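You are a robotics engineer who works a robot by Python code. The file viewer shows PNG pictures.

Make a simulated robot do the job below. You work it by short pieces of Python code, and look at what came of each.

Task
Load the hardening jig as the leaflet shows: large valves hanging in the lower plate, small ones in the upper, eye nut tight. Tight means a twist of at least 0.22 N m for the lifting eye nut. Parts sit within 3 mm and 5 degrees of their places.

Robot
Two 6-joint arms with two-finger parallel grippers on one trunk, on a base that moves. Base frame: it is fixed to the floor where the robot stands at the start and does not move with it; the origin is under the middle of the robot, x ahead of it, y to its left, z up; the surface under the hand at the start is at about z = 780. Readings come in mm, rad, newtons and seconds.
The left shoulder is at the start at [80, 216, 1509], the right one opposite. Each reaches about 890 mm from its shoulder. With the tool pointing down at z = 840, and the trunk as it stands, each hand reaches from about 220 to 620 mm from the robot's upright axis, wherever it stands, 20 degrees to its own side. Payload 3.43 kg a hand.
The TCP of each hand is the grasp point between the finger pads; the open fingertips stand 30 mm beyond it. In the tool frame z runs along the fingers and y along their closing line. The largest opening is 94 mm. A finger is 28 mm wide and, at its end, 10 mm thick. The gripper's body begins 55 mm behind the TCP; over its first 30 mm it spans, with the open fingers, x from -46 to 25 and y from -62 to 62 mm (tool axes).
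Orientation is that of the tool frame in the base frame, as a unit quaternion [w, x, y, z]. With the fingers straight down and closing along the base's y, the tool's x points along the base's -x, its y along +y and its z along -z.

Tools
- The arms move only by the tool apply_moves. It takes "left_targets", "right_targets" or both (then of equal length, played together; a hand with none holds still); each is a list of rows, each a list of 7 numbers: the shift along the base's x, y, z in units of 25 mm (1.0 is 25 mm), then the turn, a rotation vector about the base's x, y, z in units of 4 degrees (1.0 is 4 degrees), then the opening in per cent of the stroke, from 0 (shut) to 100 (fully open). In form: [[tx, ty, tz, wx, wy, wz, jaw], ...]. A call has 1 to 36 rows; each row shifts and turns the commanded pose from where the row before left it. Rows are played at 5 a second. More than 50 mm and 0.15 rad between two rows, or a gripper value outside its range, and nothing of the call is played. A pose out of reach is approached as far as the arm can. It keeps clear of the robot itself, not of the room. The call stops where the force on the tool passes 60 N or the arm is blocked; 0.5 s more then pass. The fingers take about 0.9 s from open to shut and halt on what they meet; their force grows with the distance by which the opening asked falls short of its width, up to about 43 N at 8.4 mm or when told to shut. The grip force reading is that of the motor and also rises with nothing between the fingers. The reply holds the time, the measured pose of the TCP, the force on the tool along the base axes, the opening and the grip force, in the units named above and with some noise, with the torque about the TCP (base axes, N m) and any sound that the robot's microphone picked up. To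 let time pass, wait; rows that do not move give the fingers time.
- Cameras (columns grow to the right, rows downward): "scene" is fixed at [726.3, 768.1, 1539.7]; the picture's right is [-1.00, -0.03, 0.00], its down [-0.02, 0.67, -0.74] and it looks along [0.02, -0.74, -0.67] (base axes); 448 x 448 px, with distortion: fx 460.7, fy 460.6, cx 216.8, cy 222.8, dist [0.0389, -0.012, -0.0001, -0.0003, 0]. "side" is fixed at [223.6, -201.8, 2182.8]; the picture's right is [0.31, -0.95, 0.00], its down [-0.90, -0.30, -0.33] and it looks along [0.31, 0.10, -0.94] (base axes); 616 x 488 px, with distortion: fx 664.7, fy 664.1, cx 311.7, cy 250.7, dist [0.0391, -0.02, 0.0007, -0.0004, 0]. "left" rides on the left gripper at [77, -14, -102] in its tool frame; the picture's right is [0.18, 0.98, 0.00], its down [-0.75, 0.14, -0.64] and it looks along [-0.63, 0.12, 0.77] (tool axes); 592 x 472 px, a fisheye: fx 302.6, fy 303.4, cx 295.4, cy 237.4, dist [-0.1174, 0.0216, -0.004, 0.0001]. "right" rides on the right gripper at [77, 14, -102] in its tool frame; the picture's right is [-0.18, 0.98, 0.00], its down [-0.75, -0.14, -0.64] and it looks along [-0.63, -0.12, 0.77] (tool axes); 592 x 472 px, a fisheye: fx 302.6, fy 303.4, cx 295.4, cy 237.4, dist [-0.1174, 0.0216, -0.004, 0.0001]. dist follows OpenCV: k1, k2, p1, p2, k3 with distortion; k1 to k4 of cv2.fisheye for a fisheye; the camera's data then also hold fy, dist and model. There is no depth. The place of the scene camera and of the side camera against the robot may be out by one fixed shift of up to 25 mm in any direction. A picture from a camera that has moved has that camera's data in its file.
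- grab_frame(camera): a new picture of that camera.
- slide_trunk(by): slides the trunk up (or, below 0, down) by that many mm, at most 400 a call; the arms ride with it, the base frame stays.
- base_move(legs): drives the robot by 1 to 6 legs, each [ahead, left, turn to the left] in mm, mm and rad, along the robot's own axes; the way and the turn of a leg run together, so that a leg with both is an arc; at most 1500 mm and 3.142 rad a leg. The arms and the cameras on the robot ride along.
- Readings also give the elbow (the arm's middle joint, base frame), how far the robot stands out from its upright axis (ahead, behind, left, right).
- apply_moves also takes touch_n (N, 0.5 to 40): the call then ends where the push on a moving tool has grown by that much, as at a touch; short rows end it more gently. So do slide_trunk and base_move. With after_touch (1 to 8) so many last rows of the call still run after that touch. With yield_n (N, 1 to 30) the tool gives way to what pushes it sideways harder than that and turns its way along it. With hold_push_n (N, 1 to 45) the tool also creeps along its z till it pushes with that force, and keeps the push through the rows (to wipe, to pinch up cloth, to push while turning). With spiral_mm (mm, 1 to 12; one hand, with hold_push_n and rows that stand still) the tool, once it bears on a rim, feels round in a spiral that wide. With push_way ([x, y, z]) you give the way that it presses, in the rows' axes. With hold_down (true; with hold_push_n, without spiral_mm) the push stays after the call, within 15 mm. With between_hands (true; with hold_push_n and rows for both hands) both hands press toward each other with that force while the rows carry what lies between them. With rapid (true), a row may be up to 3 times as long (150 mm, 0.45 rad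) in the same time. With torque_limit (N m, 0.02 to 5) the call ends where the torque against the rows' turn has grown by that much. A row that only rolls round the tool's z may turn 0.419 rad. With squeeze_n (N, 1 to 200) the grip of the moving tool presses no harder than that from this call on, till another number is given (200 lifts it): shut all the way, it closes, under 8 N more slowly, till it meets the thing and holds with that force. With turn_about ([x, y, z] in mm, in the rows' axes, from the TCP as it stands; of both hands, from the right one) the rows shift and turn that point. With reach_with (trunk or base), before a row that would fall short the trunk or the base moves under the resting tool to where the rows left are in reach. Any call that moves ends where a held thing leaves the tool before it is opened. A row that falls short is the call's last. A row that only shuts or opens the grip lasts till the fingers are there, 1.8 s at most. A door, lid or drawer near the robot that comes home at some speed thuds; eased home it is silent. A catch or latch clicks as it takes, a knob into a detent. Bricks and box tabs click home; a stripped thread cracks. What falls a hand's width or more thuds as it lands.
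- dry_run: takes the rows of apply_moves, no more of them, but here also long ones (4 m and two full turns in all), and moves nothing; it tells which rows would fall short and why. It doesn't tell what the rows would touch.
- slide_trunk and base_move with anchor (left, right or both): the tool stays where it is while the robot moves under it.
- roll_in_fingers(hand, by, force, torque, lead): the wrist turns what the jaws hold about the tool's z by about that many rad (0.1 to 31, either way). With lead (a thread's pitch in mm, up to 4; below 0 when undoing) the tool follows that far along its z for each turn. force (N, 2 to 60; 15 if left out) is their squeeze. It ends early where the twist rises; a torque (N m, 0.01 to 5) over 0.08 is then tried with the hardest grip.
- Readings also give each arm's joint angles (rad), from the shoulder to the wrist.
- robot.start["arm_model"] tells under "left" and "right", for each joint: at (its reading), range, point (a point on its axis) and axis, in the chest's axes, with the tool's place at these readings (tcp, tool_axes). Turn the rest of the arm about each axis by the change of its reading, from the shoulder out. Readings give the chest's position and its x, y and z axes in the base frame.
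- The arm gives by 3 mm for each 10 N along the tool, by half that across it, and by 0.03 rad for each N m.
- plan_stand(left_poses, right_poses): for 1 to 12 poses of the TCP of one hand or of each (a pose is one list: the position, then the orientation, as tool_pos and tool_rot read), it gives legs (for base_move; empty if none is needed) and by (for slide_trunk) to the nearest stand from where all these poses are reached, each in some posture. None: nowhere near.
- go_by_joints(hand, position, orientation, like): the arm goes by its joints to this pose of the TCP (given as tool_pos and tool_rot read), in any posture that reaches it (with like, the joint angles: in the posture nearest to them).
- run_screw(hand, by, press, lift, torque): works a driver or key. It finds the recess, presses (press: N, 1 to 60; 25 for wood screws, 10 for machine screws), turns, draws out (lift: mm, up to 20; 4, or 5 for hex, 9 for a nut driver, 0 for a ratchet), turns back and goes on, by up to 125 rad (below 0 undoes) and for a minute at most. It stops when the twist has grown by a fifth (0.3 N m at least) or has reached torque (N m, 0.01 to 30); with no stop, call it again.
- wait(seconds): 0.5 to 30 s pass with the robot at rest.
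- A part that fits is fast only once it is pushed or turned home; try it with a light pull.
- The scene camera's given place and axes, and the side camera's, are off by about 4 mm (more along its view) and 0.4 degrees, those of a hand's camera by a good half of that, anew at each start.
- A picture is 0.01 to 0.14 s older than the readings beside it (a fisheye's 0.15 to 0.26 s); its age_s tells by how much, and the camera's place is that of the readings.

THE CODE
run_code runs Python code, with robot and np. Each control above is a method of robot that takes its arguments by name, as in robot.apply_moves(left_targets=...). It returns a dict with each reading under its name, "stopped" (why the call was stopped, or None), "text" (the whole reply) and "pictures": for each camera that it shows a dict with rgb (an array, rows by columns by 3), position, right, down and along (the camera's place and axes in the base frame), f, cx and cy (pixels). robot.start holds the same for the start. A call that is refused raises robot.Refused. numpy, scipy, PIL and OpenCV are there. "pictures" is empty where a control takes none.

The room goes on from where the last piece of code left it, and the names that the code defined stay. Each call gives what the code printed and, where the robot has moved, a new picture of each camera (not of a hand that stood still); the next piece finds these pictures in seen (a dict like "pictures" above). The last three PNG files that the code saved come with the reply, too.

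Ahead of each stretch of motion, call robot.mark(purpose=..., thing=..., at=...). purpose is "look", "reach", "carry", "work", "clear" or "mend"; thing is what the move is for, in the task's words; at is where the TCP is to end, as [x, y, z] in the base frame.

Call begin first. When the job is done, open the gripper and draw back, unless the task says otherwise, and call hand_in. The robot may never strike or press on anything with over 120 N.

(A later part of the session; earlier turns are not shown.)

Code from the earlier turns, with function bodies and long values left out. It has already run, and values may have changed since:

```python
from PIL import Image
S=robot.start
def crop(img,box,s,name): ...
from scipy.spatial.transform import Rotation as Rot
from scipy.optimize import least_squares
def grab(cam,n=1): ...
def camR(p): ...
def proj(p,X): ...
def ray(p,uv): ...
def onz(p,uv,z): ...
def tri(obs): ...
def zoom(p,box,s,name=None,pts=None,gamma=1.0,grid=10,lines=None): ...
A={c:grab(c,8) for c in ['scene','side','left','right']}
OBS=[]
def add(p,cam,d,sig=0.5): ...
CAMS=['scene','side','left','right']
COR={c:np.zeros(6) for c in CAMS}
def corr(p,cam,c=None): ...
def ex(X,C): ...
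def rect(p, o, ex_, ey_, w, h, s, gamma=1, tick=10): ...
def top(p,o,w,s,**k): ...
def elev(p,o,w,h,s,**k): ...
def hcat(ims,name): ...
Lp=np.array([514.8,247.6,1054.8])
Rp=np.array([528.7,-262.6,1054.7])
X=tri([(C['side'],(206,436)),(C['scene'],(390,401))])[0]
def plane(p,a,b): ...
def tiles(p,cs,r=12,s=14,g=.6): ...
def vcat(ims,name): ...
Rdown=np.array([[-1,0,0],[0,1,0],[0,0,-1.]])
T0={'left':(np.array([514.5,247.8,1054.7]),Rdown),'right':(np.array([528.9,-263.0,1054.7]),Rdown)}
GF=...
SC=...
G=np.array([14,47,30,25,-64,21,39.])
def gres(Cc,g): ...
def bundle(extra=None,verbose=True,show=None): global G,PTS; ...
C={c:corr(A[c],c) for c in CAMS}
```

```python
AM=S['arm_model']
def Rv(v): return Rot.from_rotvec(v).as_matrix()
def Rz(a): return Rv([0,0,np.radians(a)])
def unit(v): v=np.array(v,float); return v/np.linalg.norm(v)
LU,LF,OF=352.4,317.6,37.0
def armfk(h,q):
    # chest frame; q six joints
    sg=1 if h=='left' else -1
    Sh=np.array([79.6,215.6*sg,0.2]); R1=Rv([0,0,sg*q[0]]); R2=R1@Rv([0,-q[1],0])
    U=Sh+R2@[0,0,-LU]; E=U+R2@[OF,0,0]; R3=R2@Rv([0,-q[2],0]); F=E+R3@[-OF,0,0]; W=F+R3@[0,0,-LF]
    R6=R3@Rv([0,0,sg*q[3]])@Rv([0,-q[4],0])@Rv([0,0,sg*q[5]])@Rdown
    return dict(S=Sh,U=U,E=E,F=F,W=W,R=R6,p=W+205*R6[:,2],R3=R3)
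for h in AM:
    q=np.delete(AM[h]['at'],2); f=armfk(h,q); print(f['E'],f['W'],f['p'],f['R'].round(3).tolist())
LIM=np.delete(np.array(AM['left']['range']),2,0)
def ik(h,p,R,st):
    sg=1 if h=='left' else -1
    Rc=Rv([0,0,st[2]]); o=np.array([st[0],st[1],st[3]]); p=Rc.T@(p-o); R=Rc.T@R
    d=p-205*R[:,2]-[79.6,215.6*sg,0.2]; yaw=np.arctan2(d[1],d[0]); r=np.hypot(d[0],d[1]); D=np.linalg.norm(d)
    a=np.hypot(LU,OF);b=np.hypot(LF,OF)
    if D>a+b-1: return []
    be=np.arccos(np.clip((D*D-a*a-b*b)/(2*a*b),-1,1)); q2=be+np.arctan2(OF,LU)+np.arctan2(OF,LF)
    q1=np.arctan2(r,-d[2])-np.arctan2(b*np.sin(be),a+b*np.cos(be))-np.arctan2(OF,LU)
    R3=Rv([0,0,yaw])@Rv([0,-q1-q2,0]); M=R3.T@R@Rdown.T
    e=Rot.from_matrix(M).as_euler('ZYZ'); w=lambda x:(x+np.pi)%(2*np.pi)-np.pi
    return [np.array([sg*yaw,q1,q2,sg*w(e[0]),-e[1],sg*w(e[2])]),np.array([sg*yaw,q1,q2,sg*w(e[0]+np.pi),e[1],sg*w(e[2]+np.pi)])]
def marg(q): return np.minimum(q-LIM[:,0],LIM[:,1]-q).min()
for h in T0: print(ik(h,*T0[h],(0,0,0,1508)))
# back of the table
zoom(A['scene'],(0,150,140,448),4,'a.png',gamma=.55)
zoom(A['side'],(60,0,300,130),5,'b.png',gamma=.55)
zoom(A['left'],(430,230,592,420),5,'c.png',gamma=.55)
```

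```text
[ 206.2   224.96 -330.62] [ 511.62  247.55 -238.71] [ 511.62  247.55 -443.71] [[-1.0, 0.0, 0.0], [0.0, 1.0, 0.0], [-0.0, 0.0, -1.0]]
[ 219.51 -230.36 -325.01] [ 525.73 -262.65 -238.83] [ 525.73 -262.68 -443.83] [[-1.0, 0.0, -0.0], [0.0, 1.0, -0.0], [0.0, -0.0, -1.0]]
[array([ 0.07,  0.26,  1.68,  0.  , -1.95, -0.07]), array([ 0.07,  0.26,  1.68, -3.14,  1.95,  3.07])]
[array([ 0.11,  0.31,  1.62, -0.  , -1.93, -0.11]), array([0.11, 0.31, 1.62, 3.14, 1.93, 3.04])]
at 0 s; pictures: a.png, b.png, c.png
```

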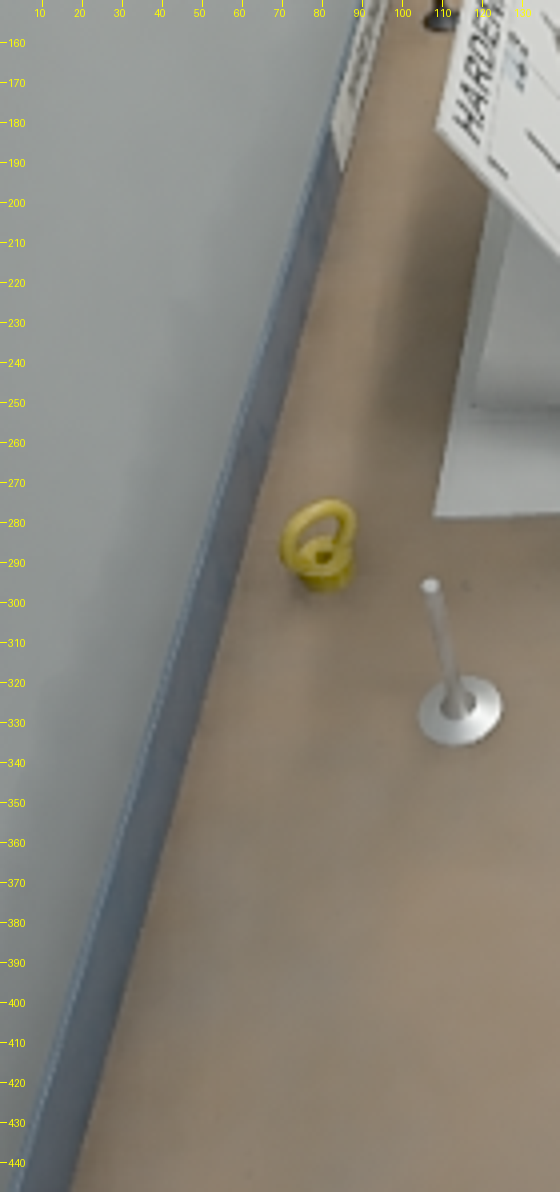

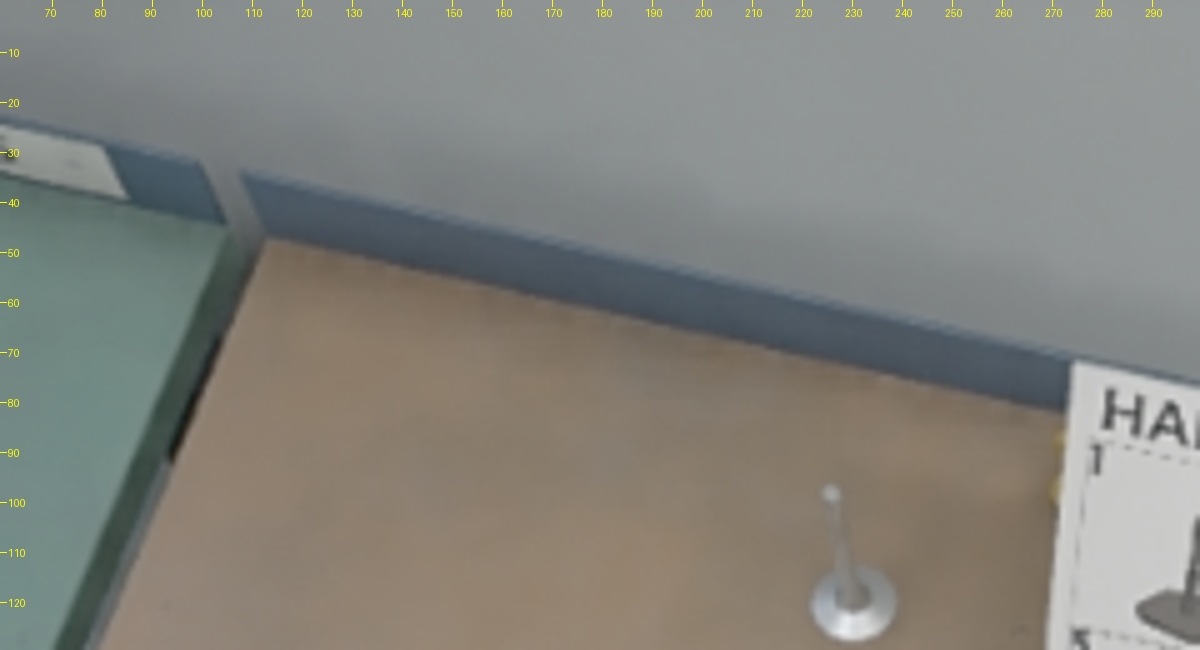

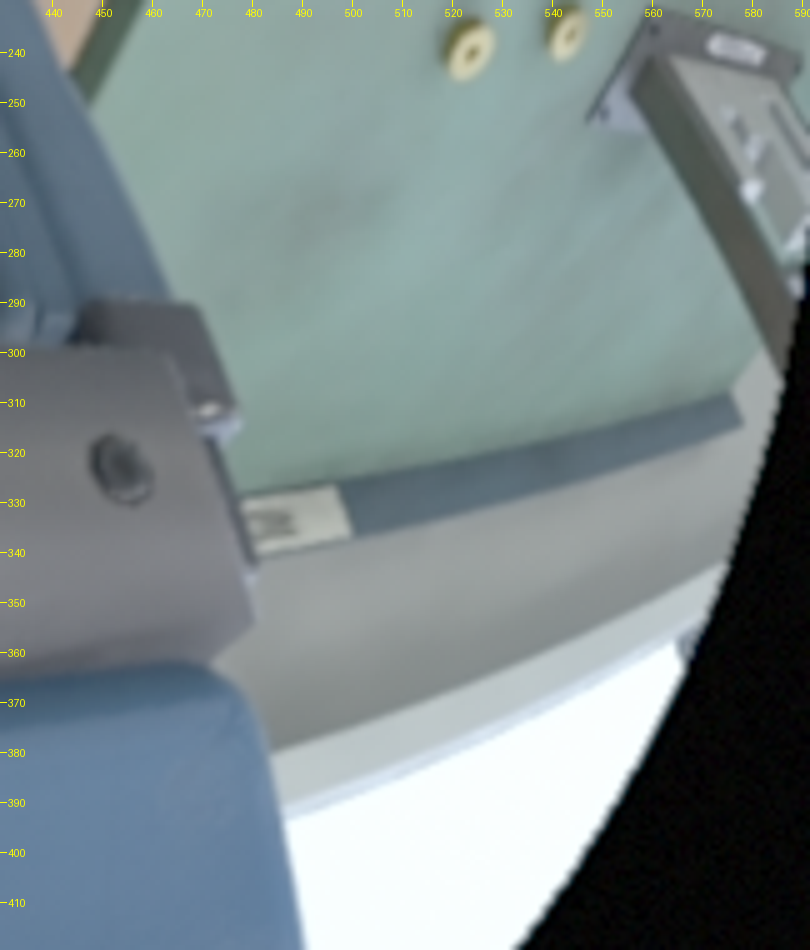

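```python
LU=362.4
for h in AM:
    q=np.delete(AM[h]['at'],2); f=armfk(h,q); print(f['E'],f['W'],f['p'])
print('wall foot',onz(C['side'],[(94,91)],0),'lip',onz(C['side'],[(112,47),(272,82)],780),onz(C['scene'],[(60,290),(17,447)],780))
print('leaf',tri([(C['side'],(274,71.5)),(C['scene'],(108.5,181.5))]),onz(C['scene'],[(197,275),(196,165),(108,279),(117.5,251)],781))
TZ=780.;JY=4.1;J=np.array([663.,-57.7,0])
def sbox(c,R,hs):
    c=np.array(c,float);hs=np.array(hs,float)
    def f(X):
        q=np.abs((X-c)@R)-hs; return np.linalg.norm(np.maximum(q,0),axis=1)+np.minimum(q.max(1),0)
    return f
def scyl(xy,z0,z1,r):
    xy=np.array(xy[:2],float)
    def f(X):
        q=np.stack([np.linalg.norm(X[:,:2]-xy,axis=1)-r,np.abs(X[:,2]-(z0+z1)/2)-(z1-z0)/2],1); return np.linalg.norm(np.maximum(q,0),axis=1)+np.minimum(q.max(1),0)
    return f
def uni(*fs): return lambda X:np.min([f(X) for f in fs],0)
V={k:(PTS[k+'b'][:2]+PTS[k+'t'][:2])/2 for k in ['L1','L2','L3','L4','S1','S2','S4']}
V['S3']=onz(C['side'],[(480.5,191.7)],781)[0][:2]
NUT=onz(C['scene'],[(81,292.5)],780)[0]; print(V,NUT)
TUBE=PTS['Tt'][:2]
RT=Rz(JY)
ENV={'table':sbox((772,-11,TZ-40),RT,(300,580,40)),'lip':sbox(np.array([772,-11,TZ+25])+RT@[296,0,0],RT,(6,580,25)),
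 'wall':sbox(np.array([772,-11,1200])+RT@[400,0,0],RT,(20,2000,1000)),
 'jig':uni(sbox(J+[0,0,786],RT,(84,84,6)),scyl(J,790,892,12)),'post':scyl(J,890,1026,8),'tube':scyl(TUBE,780,892,12),'nut':scyl(NUT,780,836,23),
 'A':sbox(PTS['Ac']-[0,0,3],Rz(1.3),(58,58,3)),'B':sbox(PTS['Bc']-[0,0,3],Rz(8.1),(58,58,3)),'rA':sbox(np.r_[PTS['Ac'][:2],790],Rz(1.3),(36,36,10)),'rB':sbox(np.r_[PTS['Bc'][:2],790],Rz(8.1),(36,36,10))}
Rl=RT@Rv([0,np.radians(30),0])
ENV['leaf']=uni(sbox((857,-103,912),Rl,(3,211,152)),sbox((877,-102,782),RT,(97,211,3)),sbox((935,-98,900),RT,(20,140,120)))
for k in V: ENV[k]=uni(scyl(V[k],780,880,4),scyl(V[k],780,787,20 if k[0]=='L' else 15),scyl(V[k],780,796,7))
def boxpts(lo,hi,st=7):
    ax=[np.linspace(a,b,max(2,int(np.ceil((b-a)/st))+1)) for a,b in zip(lo,hi)]
    X=np.stack(np.meshgrid(*ax,indexing='ij'),-1).reshape(-1,3)
    return X[((X==np.array(lo))|(X==np.array(hi))).any(1)]
_hp={}
def handpts(h,w):
    w=round(w); 
    if (h,w) in _hp: return _hp[h,w]
    cy=-14 if h=='left' else 14
    parts={'body':boxpts((-25,-49,-95),(25,49,-55)),'box':boxpts((-46,-28,-103),(-25,28,-58)),'cam':boxpts((68,cy-20,-124),(106,cy+20,-86))}
    f=np.r_[boxpts((-14,w/2,0),(14,w/2+10,30),5),boxpts((-15,w/2,-43),(15,w/2+14,0),6),boxpts((-17,w/2,-66),(17,w/2+16,-42),6)]
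    parts['fing']=np.r_[f,f*[1,-1,1]]
    X=[];r=[];n=[]
    for k,v in parts.items(): X+=list(v); r+=[0]*len(v); n+=[k]*len(v)
    for z in range(-110,-200,-10): X.append((0,0,z)); r.append(36); n.append('wrist')
    X.append((0,0,-205));r.append(43);n.append('ball')
    for x in (40,50,60,70): X.append((x,cy*x/80,-122)); r.append(12); n.append('stalk')
    _hp[h,w]=(np.array(X,float),np.array(r,float),n); return _hp[h,w]
def allpts(h,p,R,w,st,q):
    X,r,n=handpts(h,w); X=p+X@R.T; n=list(n)
    if q is not None:
        f=armfk(h,q); Rc=Rv([0,0,st[2]]); o=np.array([st[0],st[1],st[3]]); t=np.linspace(0,1,16)[:,None]
        Y=np.r_[f['S']*(1-t)+f['U']*t,[f['E']],f['F']*(1-t)+f['W']*t]@Rc.T+o
        X=np.r_[X,Y]; r=np.r_[r,[55]*16,52,np.linspace(50,42,16)]; n+=['upper']*16+['elbow']+['fore']*16
    return X,r,n
def clear(h,p,R,w,st,q,skip=(),held=None):
    X,r,n=allpts(h,p,R,w,st,q)
    if held is not None: X=np.r_[X,p+held@R.T]; r=np.r_[r,np.zeros(len(held))]; n=n+['held']*len(held)
    out=[]
    for k,f in ENV.items():
        if k in skip: continue
        d=f(X)-r; i=d.argmin(); out.append((round(float(d[i])),k,n[i]))
    return sorted(out)
def Rtool(yaw,tilt,roll):
    # z along yaw, tilted down by tilt; roll 0 = camera up
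    R0=np.array([[0,0,1],[0,-1,0],[1,0,0.]])
    return Rz(yaw)@Rv([0,np.radians(tilt),0])@R0@Rz(roll)
def show(nm,h,p,R,w,st,skip=()):
    qs=[q for q in ik(h,p,R,st) if marg(q)>0]
    print(nm,p.round(),[ (q.round(2).tolist()) for q in qs],clear(h,p,R,w,st,qs[0] if qs else None,skip)[:3])
st=(120,60,0,1170)
for k,h,ys in [('L1','left',(-40,-50,-60)),('L2','left',(0,-10,-20)),('L3','right',(20,30,40)),('L4','right',(0,30,60,80)),('S1','left',(0,-20,-40)),('S2','left',(0,-20,-40)),('S3','right',(0,20))]:
    for y in ys:
        R=Rtool(y,5,0); show(f'{k} {y}',h,np.r_[V[k],TZ+48]-15*R[:,2],R,30,st,(k,))
for k,y in(('A',1.3),('B',8.1)):
    for roll in (90,-90):
        R=Rtool(y,0,roll); show(f'{k} {roll}','left',PTS[k+'c']-[0,0,3]-70*R[:,2],R,12,st,(k,))
```

```text
[ 208.78  225.15 -340.28] [ 514.2   247.75 -248.37] [ 514.2   247.75 -453.37]
[ 222.49 -230.67 -334.55] [ 528.71 -262.96 -248.38] [ 528.7  -262.99 -453.38]
wall foot [[1269.56 1011.91    0.  ]] lip [[1020.32  590.37  780.  ]
 [1052.39  180.61  780.  ]] [[1053.86  148.35  780.  ]
 [1031.18  468.2   780.  ]]
leaf (array([ 917.84,  113.78, 1044.69]), [0.2, 0.2]) [[ 766.12   98.56  781.  ]
 [ 793.41 -319.92  781.  ]
 [ 958.64  115.88  781.  ]
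 [ 953.99   30.69  781.  ]]
{'L1': array([920.3 , 239.78]), 'L2': array([836.58, 158.4 ]), 'L3': array([ 835.13, -379.16]), 'L4': array([ 536.58, -226.84]), 'S1': array([821.51, 230.64]), 'S2': array([685.93,  98.68]), 'S4': array([1049.95, -363.6 ]), 'S3': array([ 927.  , -373.38])} [1008.04  153.88  780.  ]
L1 -40 [909. 249. 829.] [[0.19, 0.65, 0.86, 1.51, -0.88, 1.56], [0.19, 0.65, 0.86, -1.63, 0.88, -1.58]] [(5, 'B', 'fore'), (9, 'table', 'box'), (11, 'rB', 'fore')]
L1 -50 [911. 251. 829.] [[0.22, 0.83, 0.51, 1.59, -1.09, 1.36], [0.22, 0.83, 0.51, -1.55, 1.09, -1.78]] [(9, 'table', 'box'), (30, 'S1', 'body'), (34, 'B', 'fore')]
L1 -60 [913. 253. 829.] [] [(9, 'table', 'box'), (42, 'S1', 'body'), (74, 'L2', 'fing')]
L2 0 [822. 158. 829.] [[-0.27, 0.22, 1.54, -0.8, -0.39, -2.36], [-0.27, 0.22, 1.54, 2.35, 0.39, 0.78]] [(-24, 'A', 'fore'), (-14, 'rA', 'fore'), (-11, 'table', 'fore')]
L2 -10 [822. 161. 829.] [] [(-1, 'A', 'ball'), (8, 'rA', 'ball'), (9, 'table', 'box')]
L2 -20 [823. 164. 829.] [[-0.1, 0.22, 1.54, 0.75, -0.37, 2.4], [-0.1, 0.22, 1.54, -2.39, 0.37, -0.74]] [(-16, 'A', 'fore'), (-15, 'B', 'fore'), (-14, 'table', 'fore')]
L3 20 [ 821. -384.  829.] [[0.61, 0.49, 1.13, 1.43, -0.97, 1.69], [0.61, 0.49, 1.13, -1.71, 0.97, -1.45]] [(9, 'table', 'box'), (17, 'tube', 'fore'), (35, 'leaf', 'fing')]
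L3 30 [ 822. -387.  829.] [[0.64, 0.62, 0.91, 1.49, -1.16, 1.57], [0.64, 0.62, 0.91, -1.65, 1.16, -1.58]] [(9, 'table', 'box'), (33, 'leaf', 'fing'), (33, 'tube', 'fore')]
L3 40 [ 824. -389.  829.] [[0.66, 0.82, 0.54, 1.53, -1.35, 1.37], [0.66, 0.82, 0.54, -1.61, 1.35, -1.77]] [(9, 'table', 'box'), (33, 'leaf', 'fing'), (41, 'tube', 'fore')]
L4 0 [ 522. -227.  829.] [[0.54, -0.62, 2.29, 1.26, -0.57, 1.88], [0.54, -0.62, 2.29, -1.88, 0.57, -1.26]] [(26, 'table', 'box'), (68, 'jig', 'fing'), (133, 'tube', 'fing')]
L4 30 [ 524. -234.  829.] [[0.89, -0.34, 2.12, 1.45, -1.43, 1.8], [0.89, -0.34, 2.12, -1.69, 1.43, -1.34]] [(11, 'table', 'box'), (74, 'jig', 'fing'), (136, 'tube', 'fing')]
L4 60 [ 529. -240.  829.] [[0.85, -0.02, 1.83, 1.56, -1.91, 1.8], [0.85, -0.02, 1.83, -1.58, 1.91, -1.34]] [(9, 'table', 'box'), (83, 'jig', 'fing'), (97, 'tube', 'body')]
L4 80 [ 534. -242.  829.] [] [(9, 'table', 'box'), (63, 'tube', 'body'), (76, 'jig', 'fing')]
S1 0 [807. 231. 829.] [[-0.11, 0.14, 1.64, -0.36, -0.32, -2.79], [-0.11, 0.14, 1.64, 2.78, 0.32, 0.35]] [(-16, 'A', 'fore'), (-11, 'table', 'fore'), (-10, 'B', 'fore')]
S1 -20 [807. 236. 829.] [[0.07, 0.17, 1.6, 0.99, -0.51, 2.18], [0.07, 0.17, 1.6, -2.15, 0.51, -0.96]] [(-26, 'B', 'fore'), (-17, 'rB', 'fore'), (-13, 'table', 'fore')]
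S1 -40 [810. 240. 829.] [[0.21, 0.31, 1.42, 1.35, -0.93, 1.83], [0.21, 0.31, 1.42, -1.8, 0.93, -1.31]] [(-29, 'B', 'fore'), (-20, 'rB', 'fore'), (-12, 'table', 'fore')]
S2 0 [671.  99. 829.] [[-0.58, -0.09, 1.91, -1.09, -0.67, -2.1], [-0.58, -0.09, 1.91, 2.05, 0.67, 1.04]] [(-3, 'A', 'box'), (3, 'rA', 'box'), (9, 'table', 'box')]
S2 -20 [672. 104. 829.] [] [(-9, 'rA', 'box'), (-3, 'A', 'box'), (9, 'table', 'box')]
S2 -40 [674. 108. 829.] [[-0.11, -0.09, 1.91, 1.09, -0.67, 2.1], [-0.11, -0.09, 1.91, -2.05, 0.67, -1.04]] [(-9, 'rA', 'box'), (-3, 'A', 'box'), (4, 'B', 'fore')]
S3 0 [ 912. -373.  829.] [[0.4, 0.6, 0.94, 1.42, -0.41, 1.7], [0.4, 0.6, 0.94, -1.73, 0.41, -1.44]] [(-29, 'tube', 'fore'), (-7, 'L3', 'wrist'), (7, 'leaf', 'body')]
S3 20 [ 913. -378.  829.] [[0.51, 0.87, 0.44, 1.68, -0.86, 1.3], [0.51, 0.87, 0.44, -1.46, 0.86, -1.84]] [(-29, 'tube', 'fore'), (-5, 'L3', 'box'), (9, 'table', 'box')]
A 90 [497. 165. 802.] [[-0.9, -0.58, 2.13, 1.55, 0.92, 0.03]] [(2, 'table', 'fing'), (4, 'rA', 'fing'), (90, 'B', 'box')]
A -90 [497. 165. 802.] [[-0.9, -0.58, 2.13, -1.59, -0.92, 0.03]] [(2, 'table', 'fing'), (4, 'rA', 'fing'), (91, 'B', 'fing')]
B 90 [484. 326. 802.] [[0.25, -0.77, 2.2, 2.47, -0.18, -0.9], [0.25, -0.77, 2.2, -0.68, 0.18, 2.24]] [(2, 'table', 'fing'), (4, 'rB', 'fing'), (90, 'A', 'fing')]
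B -90 [484. 326. 802.] [[0.25, -0.77, 2.2, 2.47, -0.18, 2.24], [0.25, -0.77, 2.2, -0.68, 0.18, -0.9]] [(2, 'table', 'fing'), (4, 'rB', 'fing'), (89, 'A', 'box')]
at 0 s; pictures: none, as the robot has not moved
```

```python
ENV['wall']=sbox(np.array([772,-11,1200])+RT@[520,0,0],RT,(20,2000,1000))
H={k:J+RT@np.array(v) for k,v in dict(fl=(36,36,0),nl=(-36,36,0),fr=(36,-36,0),nr=(-36,-36,0)).items()}
TILT=3;GH=52;GZ=15
jobs={}
for k,h,ys,sk in [('L1','left',(-35,-45,-55),('A',)),('L2','left',(5,0,-10,-20,-25),('A',)),('L3','right',(15,25,35),()),('L4','right',(-40,-20,0,20,40,60),()),('S1','left',(10,0,-20,-40),('A','B','L1','L2')),('S2','left',(0,-20,-40,-60),('A','B','L1','L2')),('S3','right',(0,10,20),('L3','L4','tube')),('S4','right',(5,10,20),('L3','L4','tube','S3'))]:
    jobs[k]=[(y,h,np.r_[V[k],TZ+GH]-GZ*Rtool(y,TILT,0)[:,2],Rtool(y,TILT,0),30,sk+(k,)) for y in ys]
for k,y in(('A',1.3),('B',8.1)):
    jobs[k]=[(y+dy,'left',PTS[k+'c']-[0,0,3]-70*Rtool(y+dy,0,90)[:,2],Rtool(y+dy,0,90),12,(k,)) for dy in (0,)]
for z,t in((917,'1'),(1035,'2')):
    for k,h,ys in [('fl','left',(-50,-60)),('nl','left',(-10,-30,-50,-70)),('fr','right',(58,70,85)),('nr','right',(15,35,55,75))]:
        jobs[k+t]=[(y,h,H[k]+[0,0,z]-GZ*Rtool(y,-TILT,180)[:,2],Rtool(y,-TILT,180),46,('A','L4')) for y in ys]
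for z,t in((895,'1'),(1045,'2')):
    jobs['pl'+t]=[(y,'left',J+[0,0,z]-70*Rtool(y,0,90)[:,2],Rtool(y,0,90),12,('A',)) for y in (JY,JY-90)]
jobs['tube']=[(y,'right',np.r_[TUBE,860]-10*Rtool(y,0,0)[:,2],Rtool(y,0,0),50,('tube','L4')) for y in(-20,0,20,40)]
jobs['tubeup']=[(y,'right',J+[0,0,1115]-10*Rtool(y,0,0)[:,2],Rtool(y,0,0),24,('tube','L4')) for y in(0,20,40,60)]
def score(c,st):
    y,h,p,R,w,sk=c; qs=[q for q in ik(h,p,R,st) if marg(q)>0]
    if not qs: return -1
    q=max(qs,key=marg); f=armfk(h,q); Rc=Rv([0,0,st[2]]); o=np.array([st[0],st[1],st[3]]); t=np.linspace(0,.85,10)[:,None]
    Y=np.r_[[f['U'],f['E']],f['F']*(1-t)+f['W']*t]@Rc.T+o; r=np.r_[55,52,np.linspace(50,43,10)]
    d=min((g(Y)-r).min() for k,g in ENV.items() if k not in sk)
    rr=np.hypot(*(f['W']-f['S'])[:2]); e=f['U']; selfd=np.hypot(max(e[0]-130,0),max(abs(e[1])-110,0))-55
    return min(marg(q)/.2,(q[2]-.25)/.35,d/20,(rr-50)/70,selfd/25,1.5)
import time;t0=time.time()
TAB={}
for x in (0,80,140,200,260):
    for y in (-40,40,100):
        for z in (1200,1270,1340):
            st=(x,y,0,z); TAB[st]={k:max((round(score(c,st),1),c[0]) for c in cs) for k,cs in jobs.items()}
print(time.time()-t0)
print(' '*20,' '.join(f'{k[:5]:>5}' for k in jobs))
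for st,r in TAB.items(): print(f'{str(st):20}',' '.join(f'{v[0]:5.1f}' for v in r.values()))
```

```text
1.8059821128845215
                        L1    L2    L3    L4    S1    S2    S3    S4     A     B   fl1   nl1   fr1   nr1   fl2   nl2   fr2   nr2   pl1   pl2  tube tubeu
(0, -40, 0, 1200)     -1.0   0.9   0.9   1.5   0.5   1.5  -1.0  -1.0   1.5  -0.4   1.5   1.5   1.5   1.5   1.5   1.5   1.5   1.5   1.5   1.5   1.5   1.5
(0, -40, 0, 1270)     -1.0  -1.0  -1.0   1.5   0.7   1.5  -1.0  -1.0   1.5  -0.0   1.5   1.5   1.5   1.5   1.5   1.5   1.5   1.5   0.9   1.5   1.5   1.5
(0, -40, 0, 1340)     -1.0  -1.0  -1.0   1.5  -1.0   1.5  -1.0  -1.0   1.5   0.6   1.5   1.5   1.2   1.5   1.5   1.5   1.5   1.5   0.6   1.5   1.5   1.5
(0, 40, 0, 1200)      -1.0   0.9  -1.0   1.5   0.7   1.1  -1.0  -1.0   1.5   0.9   1.5   1.5   1.5   1.5   1.5   1.5   1.5   1.5   1.5   1.5   1.5   1.5
(0, 40, 0, 1270)      -1.0  -1.0  -1.0   1.5   0.5   1.5  -1.0  -1.0   1.5   1.0   1.5   1.5   1.5   1.5   1.5   1.5   1.5   1.5   0.6   1.5   1.5   1.5
(0, 40, 0, 1340)      -1.0  -1.0  -1.0   1.5  -1.0   1.4  -1.0  -1.0   1.5   1.3   1.5   1.5   0.9   1.5   1.5   1.5   1.5   1.5  -0.7   1.5   1.5   1.5
(0, 100, 0, 1200)     -1.0   0.9  -1.0   1.5   0.8   0.8  -1.0  -1.0   1.5   1.5   1.5   1.5   1.5   1.5   1.5   1.5   1.5   1.5   1.5   1.5   1.5   1.5
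(0, 100, 0, 1270)     -1.0  -1.0  -1.0   1.5   0.6   1.4  -1.0  -1.0   1.5   1.5   1.5   1.5   1.5   1.5   1.5   1.5   1.5   1.5  -0.4   1.5   1.5   1.5
(0, 100, 0, 1340)     -1.0  -1.0  -1.0   1.5  -1.0   1.2  -1.0  -1.0   1.5   1.5   1.2   1.5  -1.0   1.5   1.5   1.5   1.5   1.5   0.5   1.5   1.5   1.5
(80, -40, 0, 1200)    -1.0   0.4   1.4   1.5   0.3   1.4   1.3  -1.0   1.2  -2.2   1.5   1.5   1.5   1.5   1.5   1.5   1.5   1.5   1.5   1.5   1.5   1.5
(80, -40, 0, 1270)    -1.0   1.0   0.9   1.5   0.7   1.5  -1.0  -1.0   1.2  -2.2   1.5   1.5   1.5   1.5   1.5   1.5   1.5   1.5   1.5   1.5   1.5   1.5
(80, -40, 0, 1340)    -1.0   0.7  -1.0   1.5   0.7   1.5  -1.0  -1.0   1.2  -1.5   1.5   1.5   1.5   1.5   1.5   1.5   1.5   1.5   1.5   1.5   1.5   1.5
(80, 40, 0, 1200)     -1.0   0.1   1.3   1.5   0.4   1.3   0.2  -1.0   1.5  -0.7   1.5   1.5   1.5   1.5   1.5   1.5   1.5   1.5   1.5   1.5   1.5   1.5
(80, 40, 0, 1270)     -1.0   1.0   0.4   1.5   1.0   1.5  -1.0  -1.0   1.5  -0.4   1.5   1.5   1.5   1.5   1.5   1.5   1.5   1.5   1.5   1.5   1.5   1.5
(80, 40, 0, 1340)     -1.0   0.3  -1.0   1.5   1.1   1.5  -1.0  -1.0   1.5   0.0   1.5   1.5   1.5   1.5   1.5   1.5   1.5   1.5   1.5   1.5   1.5   1.5
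(80, 100, 0, 1200)    -1.0  -0.0   0.5   1.5   0.4   1.2  -1.0  -1.0   1.5   1.0   1.2   1.5   1.5   1.5   1.5   1.2   1.5   1.5   1.2   1.5   1.5   1.5
(80, 100, 0, 1270)    -1.0   1.0  -1.0   1.5   1.1   1.4  -1.0  -1.0   1.5   1.0   1.2   1.5   1.5   1.5   1.3   1.5   1.5   1.5   1.5   1.5   1.5   1.5
(80, 100, 0, 1340)    -1.0  -1.0  -1.0   1.5   1.1   1.5  -1.0  -1.0   1.5   1.0   1.4   1.5   1.5   1.5   1.2   1.5   1.5   1.5   1.3   1.5   1.5   1.5
(140, -40, 0, 1200)    0.8  -0.0   1.0   1.5  -0.2   1.4   1.3  -1.0   0.3  -2.2   1.5   1.5   1.5   1.5   1.5   1.5   1.5   1.5   1.5   1.5   1.5   1.3
(140, -40, 0, 1270)   -1.0   0.8   1.5   1.5   0.8   1.5   1.5  -1.0   0.3  -2.2   1.5   1.5   1.5   1.5   1.5   1.5   1.5   1.5   1.5   1.5   1.5   1.5
(140, -40, 0, 1340)   -1.0   1.3   0.8   1.5   1.1   1.5  -1.0  -1.0   0.3  -2.2   1.5   1.5   1.5   1.5   1.5   1.5   1.5   1.5   1.5   1.5   1.5   1.5
(140, 40, 0, 1200)     1.2  -0.3   1.3   1.5   0.0   1.2   1.3  -1.0   1.0  -2.2   1.5   1.5   1.5   1.5   1.5   1.5   1.5   1.5   1.3   1.5   1.5   1.4
(140, 40, 0, 1270)     0.3   0.8   1.2   1.5   0.7   1.5   0.7  -1.0   1.0  -2.2   1.5   1.5   1.5   1.5   1.5   1.5   1.5   1.5   1.5   1.5   1.5   1.5
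(140, 40, 0, 1340)    -1.0   1.4  -1.0   1.5   1.1   1.5  -1.0  -1.0   1.0  -2.2   1.5   1.5   1.5   1.5   1.5   1.5   1.5   1.5   1.5   1.5   1.5   1.5
(140, 100, 0, 1200)    0.9  -0.2   1.1   1.5  -0.0   1.1   1.4  -1.0   1.5   0.2   1.5   1.5   1.5   1.5   1.0   1.5   1.5   1.5   0.5   1.5   1.5   1.5
(140, 100, 0, 1270)    0.8   0.6   0.3   1.5   1.0   1.5  -1.0  -1.0   1.5   0.2   1.5   1.5   1.5   1.4   1.4   1.5   1.5   1.5   1.5   1.5   1.5   1.5
(140, 100, 0, 1340)   -1.0   1.2  -1.0   1.5   1.4   1.5  -1.0  -1.0   1.5   0.2   1.5   1.5   1.5   1.5   1.5   1.5   1.5   1.5   1.5   1.5   1.5   1.5
(200, -40, 0, 1200)    1.0  -0.4   0.2   1.1  -0.3   1.4   0.6   1.1  -0.4  -2.2   1.5   1.5   1.5   1.5   1.4   0.9   1.5   1.3   1.5   0.8   0.8   0.3
(200, -40, 0, 1270)    1.5   0.8   1.4   1.1   0.5   1.5   1.5  -1.0  -0.4  -2.2   1.5   1.5   1.5   1.5   1.5   1.5   1.5   1.5   1.5   1.5   0.9   0.8
(200, -40, 0, 1340)   -1.0   1.2   1.5   1.3   1.3   1.5   1.2  -1.0  -0.4  -2.2   1.5   1.5   1.5   1.5   1.5   1.5   1.5   1.5   1.5   1.5   1.5   1.5
(200, 40, 0, 1200)     0.7  -0.5   1.0   1.1  -0.1   1.1   1.2  -1.0   0.7  -2.2   1.5   1.5   1.5   1.5   1.5   1.0   1.5   1.5   1.5   0.5   1.3   0.5
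(200, 40, 0, 1270)     1.4   0.6   1.5   1.1   0.7   1.5   1.5  -1.0   0.7  -2.2   1.5   1.5   1.5   1.4   1.5   1.5   1.5   1.5   1.5   1.5   1.3   0.9
(200, 40, 0, 1340)    -1.0   1.2   0.6   1.1   1.1   1.5  -1.0  -1.0   0.7  -2.2   1.5   1.5   1.5   1.3   1.5   1.5   1.5   1.5   1.5   1.5   1.3   1.5
(200, 100, 0, 1200)    0.3  -0.4   1.1   0.6  -0.2   1.0   1.4  -1.0   1.5  -0.4   1.5   1.5   1.5   0.8   1.5   1.4   1.5   1.1   0.0   0.4   1.5   0.8
(200, 100, 0, 1270)    1.5   0.3   0.8   0.6   1.0   1.5   1.5  -1.0   1.5  -0.4   1.5   1.5   1.5   0.6   1.5   1.5   1.5   0.9   1.5   1.5   1.5   1.2
(200, 100, 0, 1340)    0.6   1.1  -1.0   0.6   1.4   1.5  -1.0  -1.0   1.5  -0.4   1.5   1.5   1.5   0.6   1.5   1.5   1.5   0.7   1.5   1.5   1.5   1.5
(260, -40, 0, 1200)    0.1  -0.5  -0.2   0.0  -0.4   1.4  -0.4   1.3  -1.0  -1.0   1.5   1.5   1.5   1.1   0.6   0.1   1.2   0.5   1.5   0.5  -0.4  -1.0
(260, -40, 0, 1270)    1.5   0.6   1.3   0.1   0.4   1.4   1.4   1.3  -1.0  -1.0   1.5   1.5   1.5   1.1   1.4   0.9   1.5   1.2   1.5   1.5  -0.4   0.1
(260, -40, 0, 1340)    1.2   1.2   1.5   0.3   1.1   1.4   1.5  -1.0  -1.0  -1.0   1.5   1.5   1.5   1.2   1.5   1.5   1.5   1.1   1.5   1.5   0.3   0.8
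(260, 40, 0, 1200)    -0.8  -0.5   0.2   0.3  -0.0   1.1   0.2   1.3  -1.0  -1.0   1.5   1.5   1.1   0.4   0.8   0.6   1.4   0.9   1.5   0.1   0.6  -1.0
(260, 40, 0, 1270)     1.5   0.6   1.1   0.4   0.8   1.5   1.5   0.2  -1.0  -1.0   1.5   1.5   1.3   0.4   1.5   1.4   1.5   0.7   1.5   1.5   0.6   0.1
(260, 40, 0, 1340)     1.5   1.2   0.9   0.6   1.0   1.5   1.5  -1.0  -1.0  -1.0   1.5   1.5   1.4   0.5   1.5   1.5   1.4   0.4   1.5   1.5   0.6   0.8
(260, 100, 0, 1200)   -1.2  -0.7   0.7  -0.1  -0.2   0.9   1.1   0.9  -1.0  -1.0   1.5   1.5   0.8   0.3   1.0   1.5   1.2   0.8   0.3  -0.5   1.5  -1.0
(260, 100, 0, 1270)    1.5   0.3   0.7  -0.1   1.0   1.4   1.5  -1.0  -1.0  -1.0   1.5   1.5   1.1   0.1   1.5   1.5   1.4   0.4   1.5   1.5   1.5   0.4
(260, 100, 0, 1340)    1.5   0.8   0.5  -0.1   1.5   1.5   1.1  -1.0  -1.0  -1.0   1.5   1.5   1.1   0.0   1.5   1.5   1.2   0.2   1.5   1.5   1.5   0.5
at 0 s; pictures: none, as the robot has not moved
```

```python
ST=[0,0,0,1508.]
CUR={'left':np.r_[T0['left'][0],4.2,90,184.2,94],'right':np.r_[T0['right'][0],-6,90,174,94]}
CMD={h:(T0[h][0].copy(),Rdown.copy()) for h in T0}
Q={h:np.delete(AM[h]['at'],2) for h in T0}
MNT={h:(Rdown.T@(A[h]['position']-T0[h][0]),Rdown.T@camR(A[h]).T) for h in T0}
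def toolpose(h,p=None):
    if p is None: p=robot.grab_frame(camera=h)['pictures'][h]
    if 'raw' in p: p=p['raw']
    R=camR(p).T@MNT[h][1].T; return p['position']-R@MNT[h][0],R
def ang(Ra,Rb): return np.linalg.norm(Rot.from_matrix(Ra@Rb.T).as_rotvec())
def path(h,wps,v=40,w=.135,sm=2.0,start=None,n=None):
    # wps: [x,y,z,yaw,tilt,roll,jaw_mm(,v)]
    a=np.array(CUR[h] if start is None else start,float); F=[a]
    for b in wps:
        vv=b[7] if len(b)>7 else v; b=np.array(b[:7],float)
        k=np.linspace(0,1,11); Rs=[Rtool(*(a+(b-a)*t)[3:6]) for t in k]
        T=max(np.linalg.norm(b[:3]-a[:3])/vv,10*max(ang(Rs[i],Rs[i+1]) for i in range(10))/w,.3)
        m=int(np.ceil(T*10)); F+=[a+(b-a)*t for t in np.linspace(0,1,m+1)[1:]]; a=b
    F=np.array(F); k=int(sm*10)
    if k>1:
        F=np.r_[[F[0]]*(k-1),F,[F[-1]]*(k-1)]; F=np.stack([np.convolve(F[:,i],np.ones(k)/k,'valid') for i in range(7)],1)
    N=max(int(np.ceil((len(F)-1)/10)),n or 0); t=np.linspace(0,len(F)-1,N+1)[1:]
    return np.stack([np.interp(t,np.arange(len(F)),F[:,i]) for i in range(7)],1)
def check(h,Pth,skip=(),held=None,st=None,q0=None,start=None,every=3,quiet=False):
    st=st or ST; q=Q[h] if q0 is None else q0; a=CUR[h] if start is None else np.array(start,float); worst={}; mm=9; dq=0
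    for i,b in enumerate(Pth):
        qa=q
        for t in (.34,.67,1):
            x=a+(b-a)*t; R=Rtool(*x[3:6]); qs=ik(h,x[:3],R,st)
            if not qs: print('row',i,'UNREACHABLE'); continue
            qs=[s+2*np.pi*np.round((q-s)/(2*np.pi)) for s in qs]; q=min(qs,key=lambda s:np.abs(s-q).sum()); mm=min(mm,marg(q))
            for d,k,nm in clear(h,x[:3],R,x[6],st,q,skip,held):
                if d<worst.get(k,(999,))[0]: worst[k]=(d,k,nm,i)
        dq=max(dq,np.abs(q-qa).max()); a=b
        if not quiet and(i%every==0 or i==len(Pth)-1): print(i,b.round().astype(int),q.round(2))
    print(h,len(Pth),'rows; joint margin',round(mm,2),'max dq',round(dq,2),'closest',sorted(worst.values())[:5]); return q
def rows(h,Pth):
    p,R=CMD[h]; out=[]
    for b in Pth:
        Rb=Rtool(*b[3:6]); out.append([*((b[:3]-p)/25),*(np.degrees(Rot.from_matrix(Rb@R.T).as_rotvec())/4),float(np.clip(b[6]/94*100,0,100))]); p,R=b[:3],Rb
    return [[float(x) for x in r] for r in out]
def upd(r,hs=('left','right'),pr=True):
    global LAST
    LAST=r
    for h in ('left','right'):
        if h+'_joint angles' in r: Q[h]=np.delete(r[h+'_joint angles'],2)
    ST[3]=r['chest position'][2]
    if pr:
        print('t',r['clock'],'stopped:',r['stopped'],'chest',r['chest position'])
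        for h in hs:
            p,R=toolpose(h)
            print(h,'pos',p,'err',p-CMD[h][0],'rot err deg',np.degrees(Rot.from_matrix(R@CMD[h][1].T).as_rotvec()),'read',r[h+'_tool_pos'],'\n  F',r[h+'_force'],'T',r[h+'_torque'],'w',r[h+'_grip_width'],'gf',r[h+'_finger_force'],'q',Q[h])
        for l in r['text'].splitlines():
            if not l.startswith(('left_','right_','clock','trunk','robot x','stands','chest')): print('  >',l)
def play(left=None,right=None,pr=True,**kw):
    Ps={h:Pp for h,Pp in(('left',left),('right',right)) if Pp is not None}; N=max(len(x) for x in Ps.values())
    Ps={h:np.r_[x,np.repeat(x[-1:],N-len(x),0)] for h,x in Ps.items()}
    k=int(np.ceil(N/36)); cuts=np.linspace(0,N,k+1).round().astype(int)
    for i0,i1 in zip(cuts[:-1],cuts[1:]):
        r=robot.apply_moves(**{h+'_targets':rows(h,x[i0:i1]) for h,x in Ps.items()},**kw)
        for h,x in Ps.items(): CUR[h]=x[i1-1].copy(); CMD[h]=(CUR[h][:3].copy(),Rtool(*CUR[h][3:6]))
        if r['stopped']:
            for h,x in Ps.items():
                p,R=toolpose(h); j=np.argmin([np.linalg.norm(b[:3]-p)+100*ang(R,Rtool(*b[3:6])) for b in x[i0:i1]])
                CUR[h]=x[i0+j].copy(); CUR[h][:3]=p; CMD[h]=(p,R)
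            break
    upd(r,list(Ps),pr); return r
def dry(left=None,right=None):
    r=robot.dry_run(**{h+'_targets':rows(h,x[:36]) for h,x in(('left',left),('right',right)) if x is not None}); print(r['text'])
def at(pt,yaw,tilt,roll,back,jaw,v=None):
    x=[*(np.array(pt,float)-back*Rtool(yaw,tilt,roll)[:,2]),yaw,tilt,roll,jaw]
    return x+[v] if v else x
DZ=208
pre=at(PTS['Bc']+[0,0,-1+DZ],8.1,0,90,115,14); print(pre)
def inplane(W,tilt,roll,jaw):
    y=np.degrees(np.arctan2(W[1]-215.6,W[0]-79.6)); return at(W,y,tilt,roll,-205,jaw)
PL=path('left',[inplane((380,259,1150),45,135,50),inplane((245,240,1020),2,95,14),pre])
q=check('left',PL)
preR=at(np.r_[V['L4'],TZ+GH+10+DZ],30,3,0,85,30)
for rl in (0,360):
    preR[5]=rl; PR=path('right',[preR]); check('right',PR,every=6)
```

```text
[np.float64(439.9407772813338), np.float64(319.3800750263228), np.float64(1012.1812508348305), 8.1, 0, 90, 14]
0 [ 515  249 1053    4   89  183   93] [ 0.08  0.25  1.73  0.   -1.95 -0.05]
3 [ 518  259 1038    6   75  168   79] [ 0.1   0.11  1.84  0.   -1.69  0.21]
6 [ 520  269 1022    7   60  151   65] [ 0.12 -0.03  1.89  0.   -1.34  0.5 ]
9 [ 521  278 1007    8   45  135   50] [ 0.14 -0.15  1.86  0.   -0.93  0.78]
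12 [ 494  276 1008    8   29  120   36] [ 0.14 -0.32  1.86 -0.   -0.47  1.05]
15 [ 465  272 1011    8   12  104   22] [ 0.15 -0.41  1.75  0.01  0.03  1.32]
18 [ 442  309 1012    8    0   91   14] [ 0.38 -0.41  1.62 -0.61  0.43  2.12]
19 [ 440  319 1012    8    0   90   14] [ 0.44 -0.41  1.61 -0.72  0.47  2.23]
left 20 rows; joint margin 0.04 max dq 0.35 closest [(155, 'B', 'fing', 10), (161, 'rB', 'fing', 9), (169, 'A', 'fing', 10), (180, 'table', 'fing', 10), (184, 'rA', 'fing', 10)]
0 [ 528 -263 1055   -6   89  172   93] [ 0.11  0.3   1.67  0.   -1.95 -0.14]
6 [ 516 -264 1055    1   73  139   81] [ 0.13  0.1   1.9   0.05 -1.7  -0.85]
12 [ 503 -266 1055    8   55  104   68] [ 0.21 -0.09  2.03  0.21 -1.36 -1.66]
18 [ 489 -267 1055   16   38   70   56] [ 0.36 -0.23  2.02  0.56 -1.06 -2.65]
24 [ 476 -268 1054   23   20   35   43] [ 0.52 -0.28  1.89  1.11 -0.99 -3.8 ]
30 [ 464 -269 1054   30    4    2   31] [ 0.64 -0.24  1.68  1.56 -1.16 -4.8 ]
31 [ 463 -269 1054   30    3    0   30] [ 0.65 -0.24  1.67  1.58 -1.17 -4.85]
right 32 rows; joint margin -1.84 max dq 0.2 closest [(136, 'L4', 'fing', 14), (162, 'tube', 'fing', 0), (182, 'post', 'fing', 0), (223, 'jig', 'fing', 0), (223, 'table', 'fing', 13)]
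0 [ 528 -263 1055   -6   89  176   93] [ 0.11  0.29  1.67  0.   -1.95 -0.08]
6 [ 514 -264 1055    2   71  215   80] [ 0.14  0.08  1.92  0.06 -1.66  0.46]
12 [ 500 -266 1055   10   51  257   66] [ 0.24 -0.13  2.04  0.27 -1.29  0.93]
18 [ 485 -267 1055   18   32  298   51] [ 0.41 -0.26  1.99  0.73 -1.    1.17]
24 [ 470 -269 1054   26   13  339   37] [ 0.59 -0.27  1.8   1.34 -1.05  1.29]
28 [ 463 -269 1054   30    3  360   30] [ 0.65 -0.24  1.67  1.58 -1.17  1.44]
right 29 rows; joint margin 0.05 max dq 0.11 closest [(136, 'L4', 'fing', 14), (163, 'tube', 'fing', 0), (181, 'post', 'fing', 0), (223, 'jig', 'fing', 0), (223, 'table', 'fing', 12)]
at 0 s; pictures: none, as the robot has not moved
```

```python
PL=path('left',[inplane((380,259,1150),45,135,50),inplane((245,240,1020),2,95,14),pre],n=len(PR))
dry(PL,PR)
robot.mark(purpose='reach',thing='lower plate',at=[440,319,804])
r=play(PL,PR)
```

```text
left hand would fall short: row 28, 29 (row 28: the arm would meet the robot's body; short by 5.0 mm and 0.017 rad; no clear posture reaches the last pose from here; it does with the base 71.0 mm ahead and 71.0 to the left; it does with the tool turned by [0.035, -0.262, 0.0] rad about the base axes; with reach_with the robot looks for a place from which the rows are in reach)
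t 6.0 stopped: None chest [-0.2, -0.6, 1507.8]
left pos [ 441.01  308.87 1009.48] err [  1.07 -10.51  -2.7 ] rot err deg [0.79 0.49 0.18] read [442.9, 310.9, 1011.2] 
  F [0.5, -0.1, 0.1] T [0.05, -0.02, -0.01] w 14.3 gf 0.1 q [ 0.39 -0.41  1.61 -0.61  0.43  2.12]
right pos [ 463.8  -268.53 1055.14] err [0.73 0.76 0.69] rot err deg [-1.92 -0.32 -0.31] read [464.2, -268.7, 1055.1] 
  F [-0.5, 0.3, 0.9] T [-0.01, -0.01, -0.06] w 31.0 gf 0.1 q [ 0.64 -0.24  1.68  1.56 -1.15  1.42]
  > left hand out of reach, approached as far as the arm can: row 28 (row 28: the arm would meet the robot's body; short by 5.0 mm and 0.0 rad)
  > left joints allow a turn about the tool's z of: [0.0, -0.873]
  > right joints allow a turn about the tool's z of: [1.571, -4.363]
at 6 s; pictures: scene, right, left, side
```

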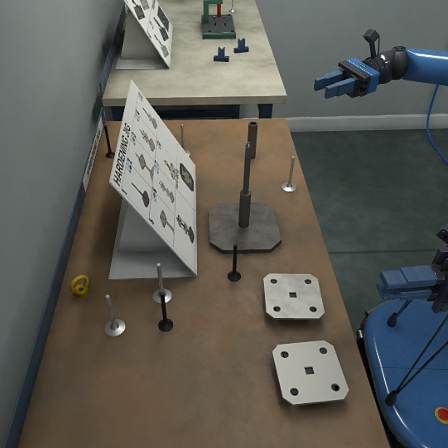

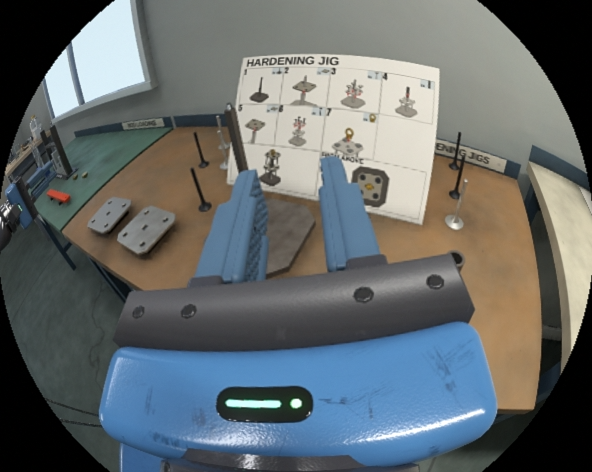

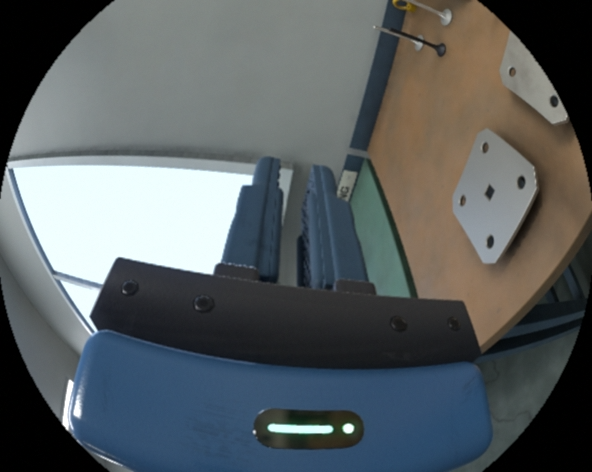

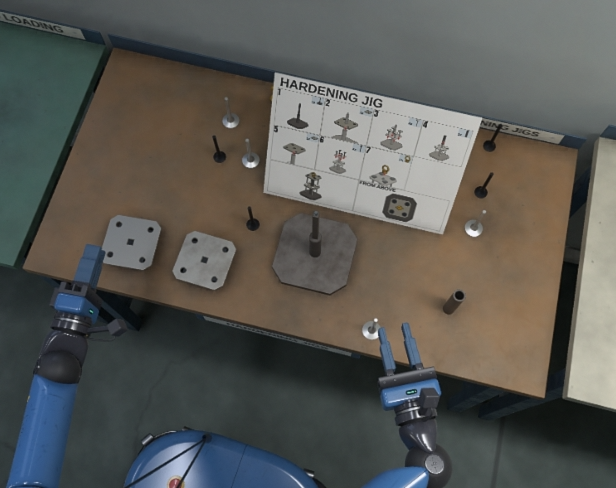

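```python
print(r['text'])
def qR(q): return Rot.from_quat([q[1],q[2],q[3],q[0]]).as_matrix()
def Rq(R): q=Rot.from_matrix(R).as_quat(); return [float(q[3]),*map(float,q[:3])]
for h in T0:
    p,R=toolpose(h); print(h,np.degrees(ang(R,qR(r[h+'_tool_rot']))), R.T@(seen[h]['position']-r[h+'_tool_pos']), armfk(h,Q[h])['p']+[0,0,1508])
    CMD[h]=(np.array(r[h+'_tool_pos']),R); CUR[h][:3]=CMD[h][0]
for b in (100,90,80,70):
    dry(path('left',[at(PTS['Bc']+[0,0,-1+DZ],8.1,0,90,b,14)]))
for yy in (8.1,12,16):
  for b in (100,70):
    x=at(PTS['Bc']+[0,0,-1],yy,0,90,b,14)
    print(yy,b,robot.plan_stand(left_poses=[[*map(float,x[:3]),*Rq(Rtool(*x[3:6]))]])['text'])
B1={c:grab(c,6) for c in CAMS}
zoom(B1['right'],(220,45,445,230),6,'a.png',grid=0)
zoom(B1['right'],(75,95,275,265),7,'b.png',gamma=.6)
zoom(B1['left'],(360,0,592,280),4.5,'c.png',gamma=.6)
```

```text
clock: 6.0
left_tool_pos: [442.9, 310.9, 1011.2]
left_tool_rot: [0.537, -0.532, 0.468, -0.458]
left_force: [0.5, -0.1, 0.1]
left_torque: [0.05, -0.02, -0.01]
left_grip_width: 14.3
left_finger_force: 0.1
left_joint angles: [0.387, -0.41, 0.0, 1.614, -0.613, 0.435, 2.122]
left_elbow: [-21.2, 174.9, 1160.7]
left hand out of reach, approached as far as the arm can: row 28 (row 28: the arm would meet the robot's body; short by 5.0 mm and 0.0 rad)
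right_tool_pos: [464.2, -268.7, 1055.1]
right_tool_rot: [-0.164, 0.702, 0.198, 0.664]
right_force: [-0.5, 0.3, 0.9]
right_torque: [-0.01, -0.01, -0.06]
right_grip_width: 31.0
right_finger_force: 0.1
right_joint angles: [0.641, -0.243, 0.0, 1.676, 1.562, -1.154, 1.415]
right_elbow: [40.5, -183.4, 1151.7]
left joints allow a turn about the tool's z of: [0.0, -0.873]
right joints allow a turn about the tool's z of: [1.571, -4.363]
trunk travel left (down, up): [-840.0, 0.0]
robot x, y, heading: [1.2, 2.5, -0.001]
stands out: [504.0, 332.0, 347.0, 424.0]
chest position: [-0.2, -0.6, 1507.8]
chest axes: [[1.0, 0.0, -0.0002], [0.0, 1.0, 0.0], [0.0002, 0.0, 1.0]]
left 0.1715455017232886 [  78.06  -13.89 -103.85] [ 442.44  309.81 1011.94]
right 0.06926964286788075 [  75.04   13.55 -101.87] [ 464.36 -268.8  1054.24]
every row is in reach
every row is in reach
every row is in reach
every row is in reach
8.1 100 legs: []
by: -200.0
8.1 70 legs: []
by: -200.0
12 100 legs: []
by: -200.0
12 70 legs: []
by: -200.0
16 100 legs: []
by: -200.0
16 70 legs: []
by: -200.0
at 6 s; pictures: scene, side, a.png, b.png, c.png
```

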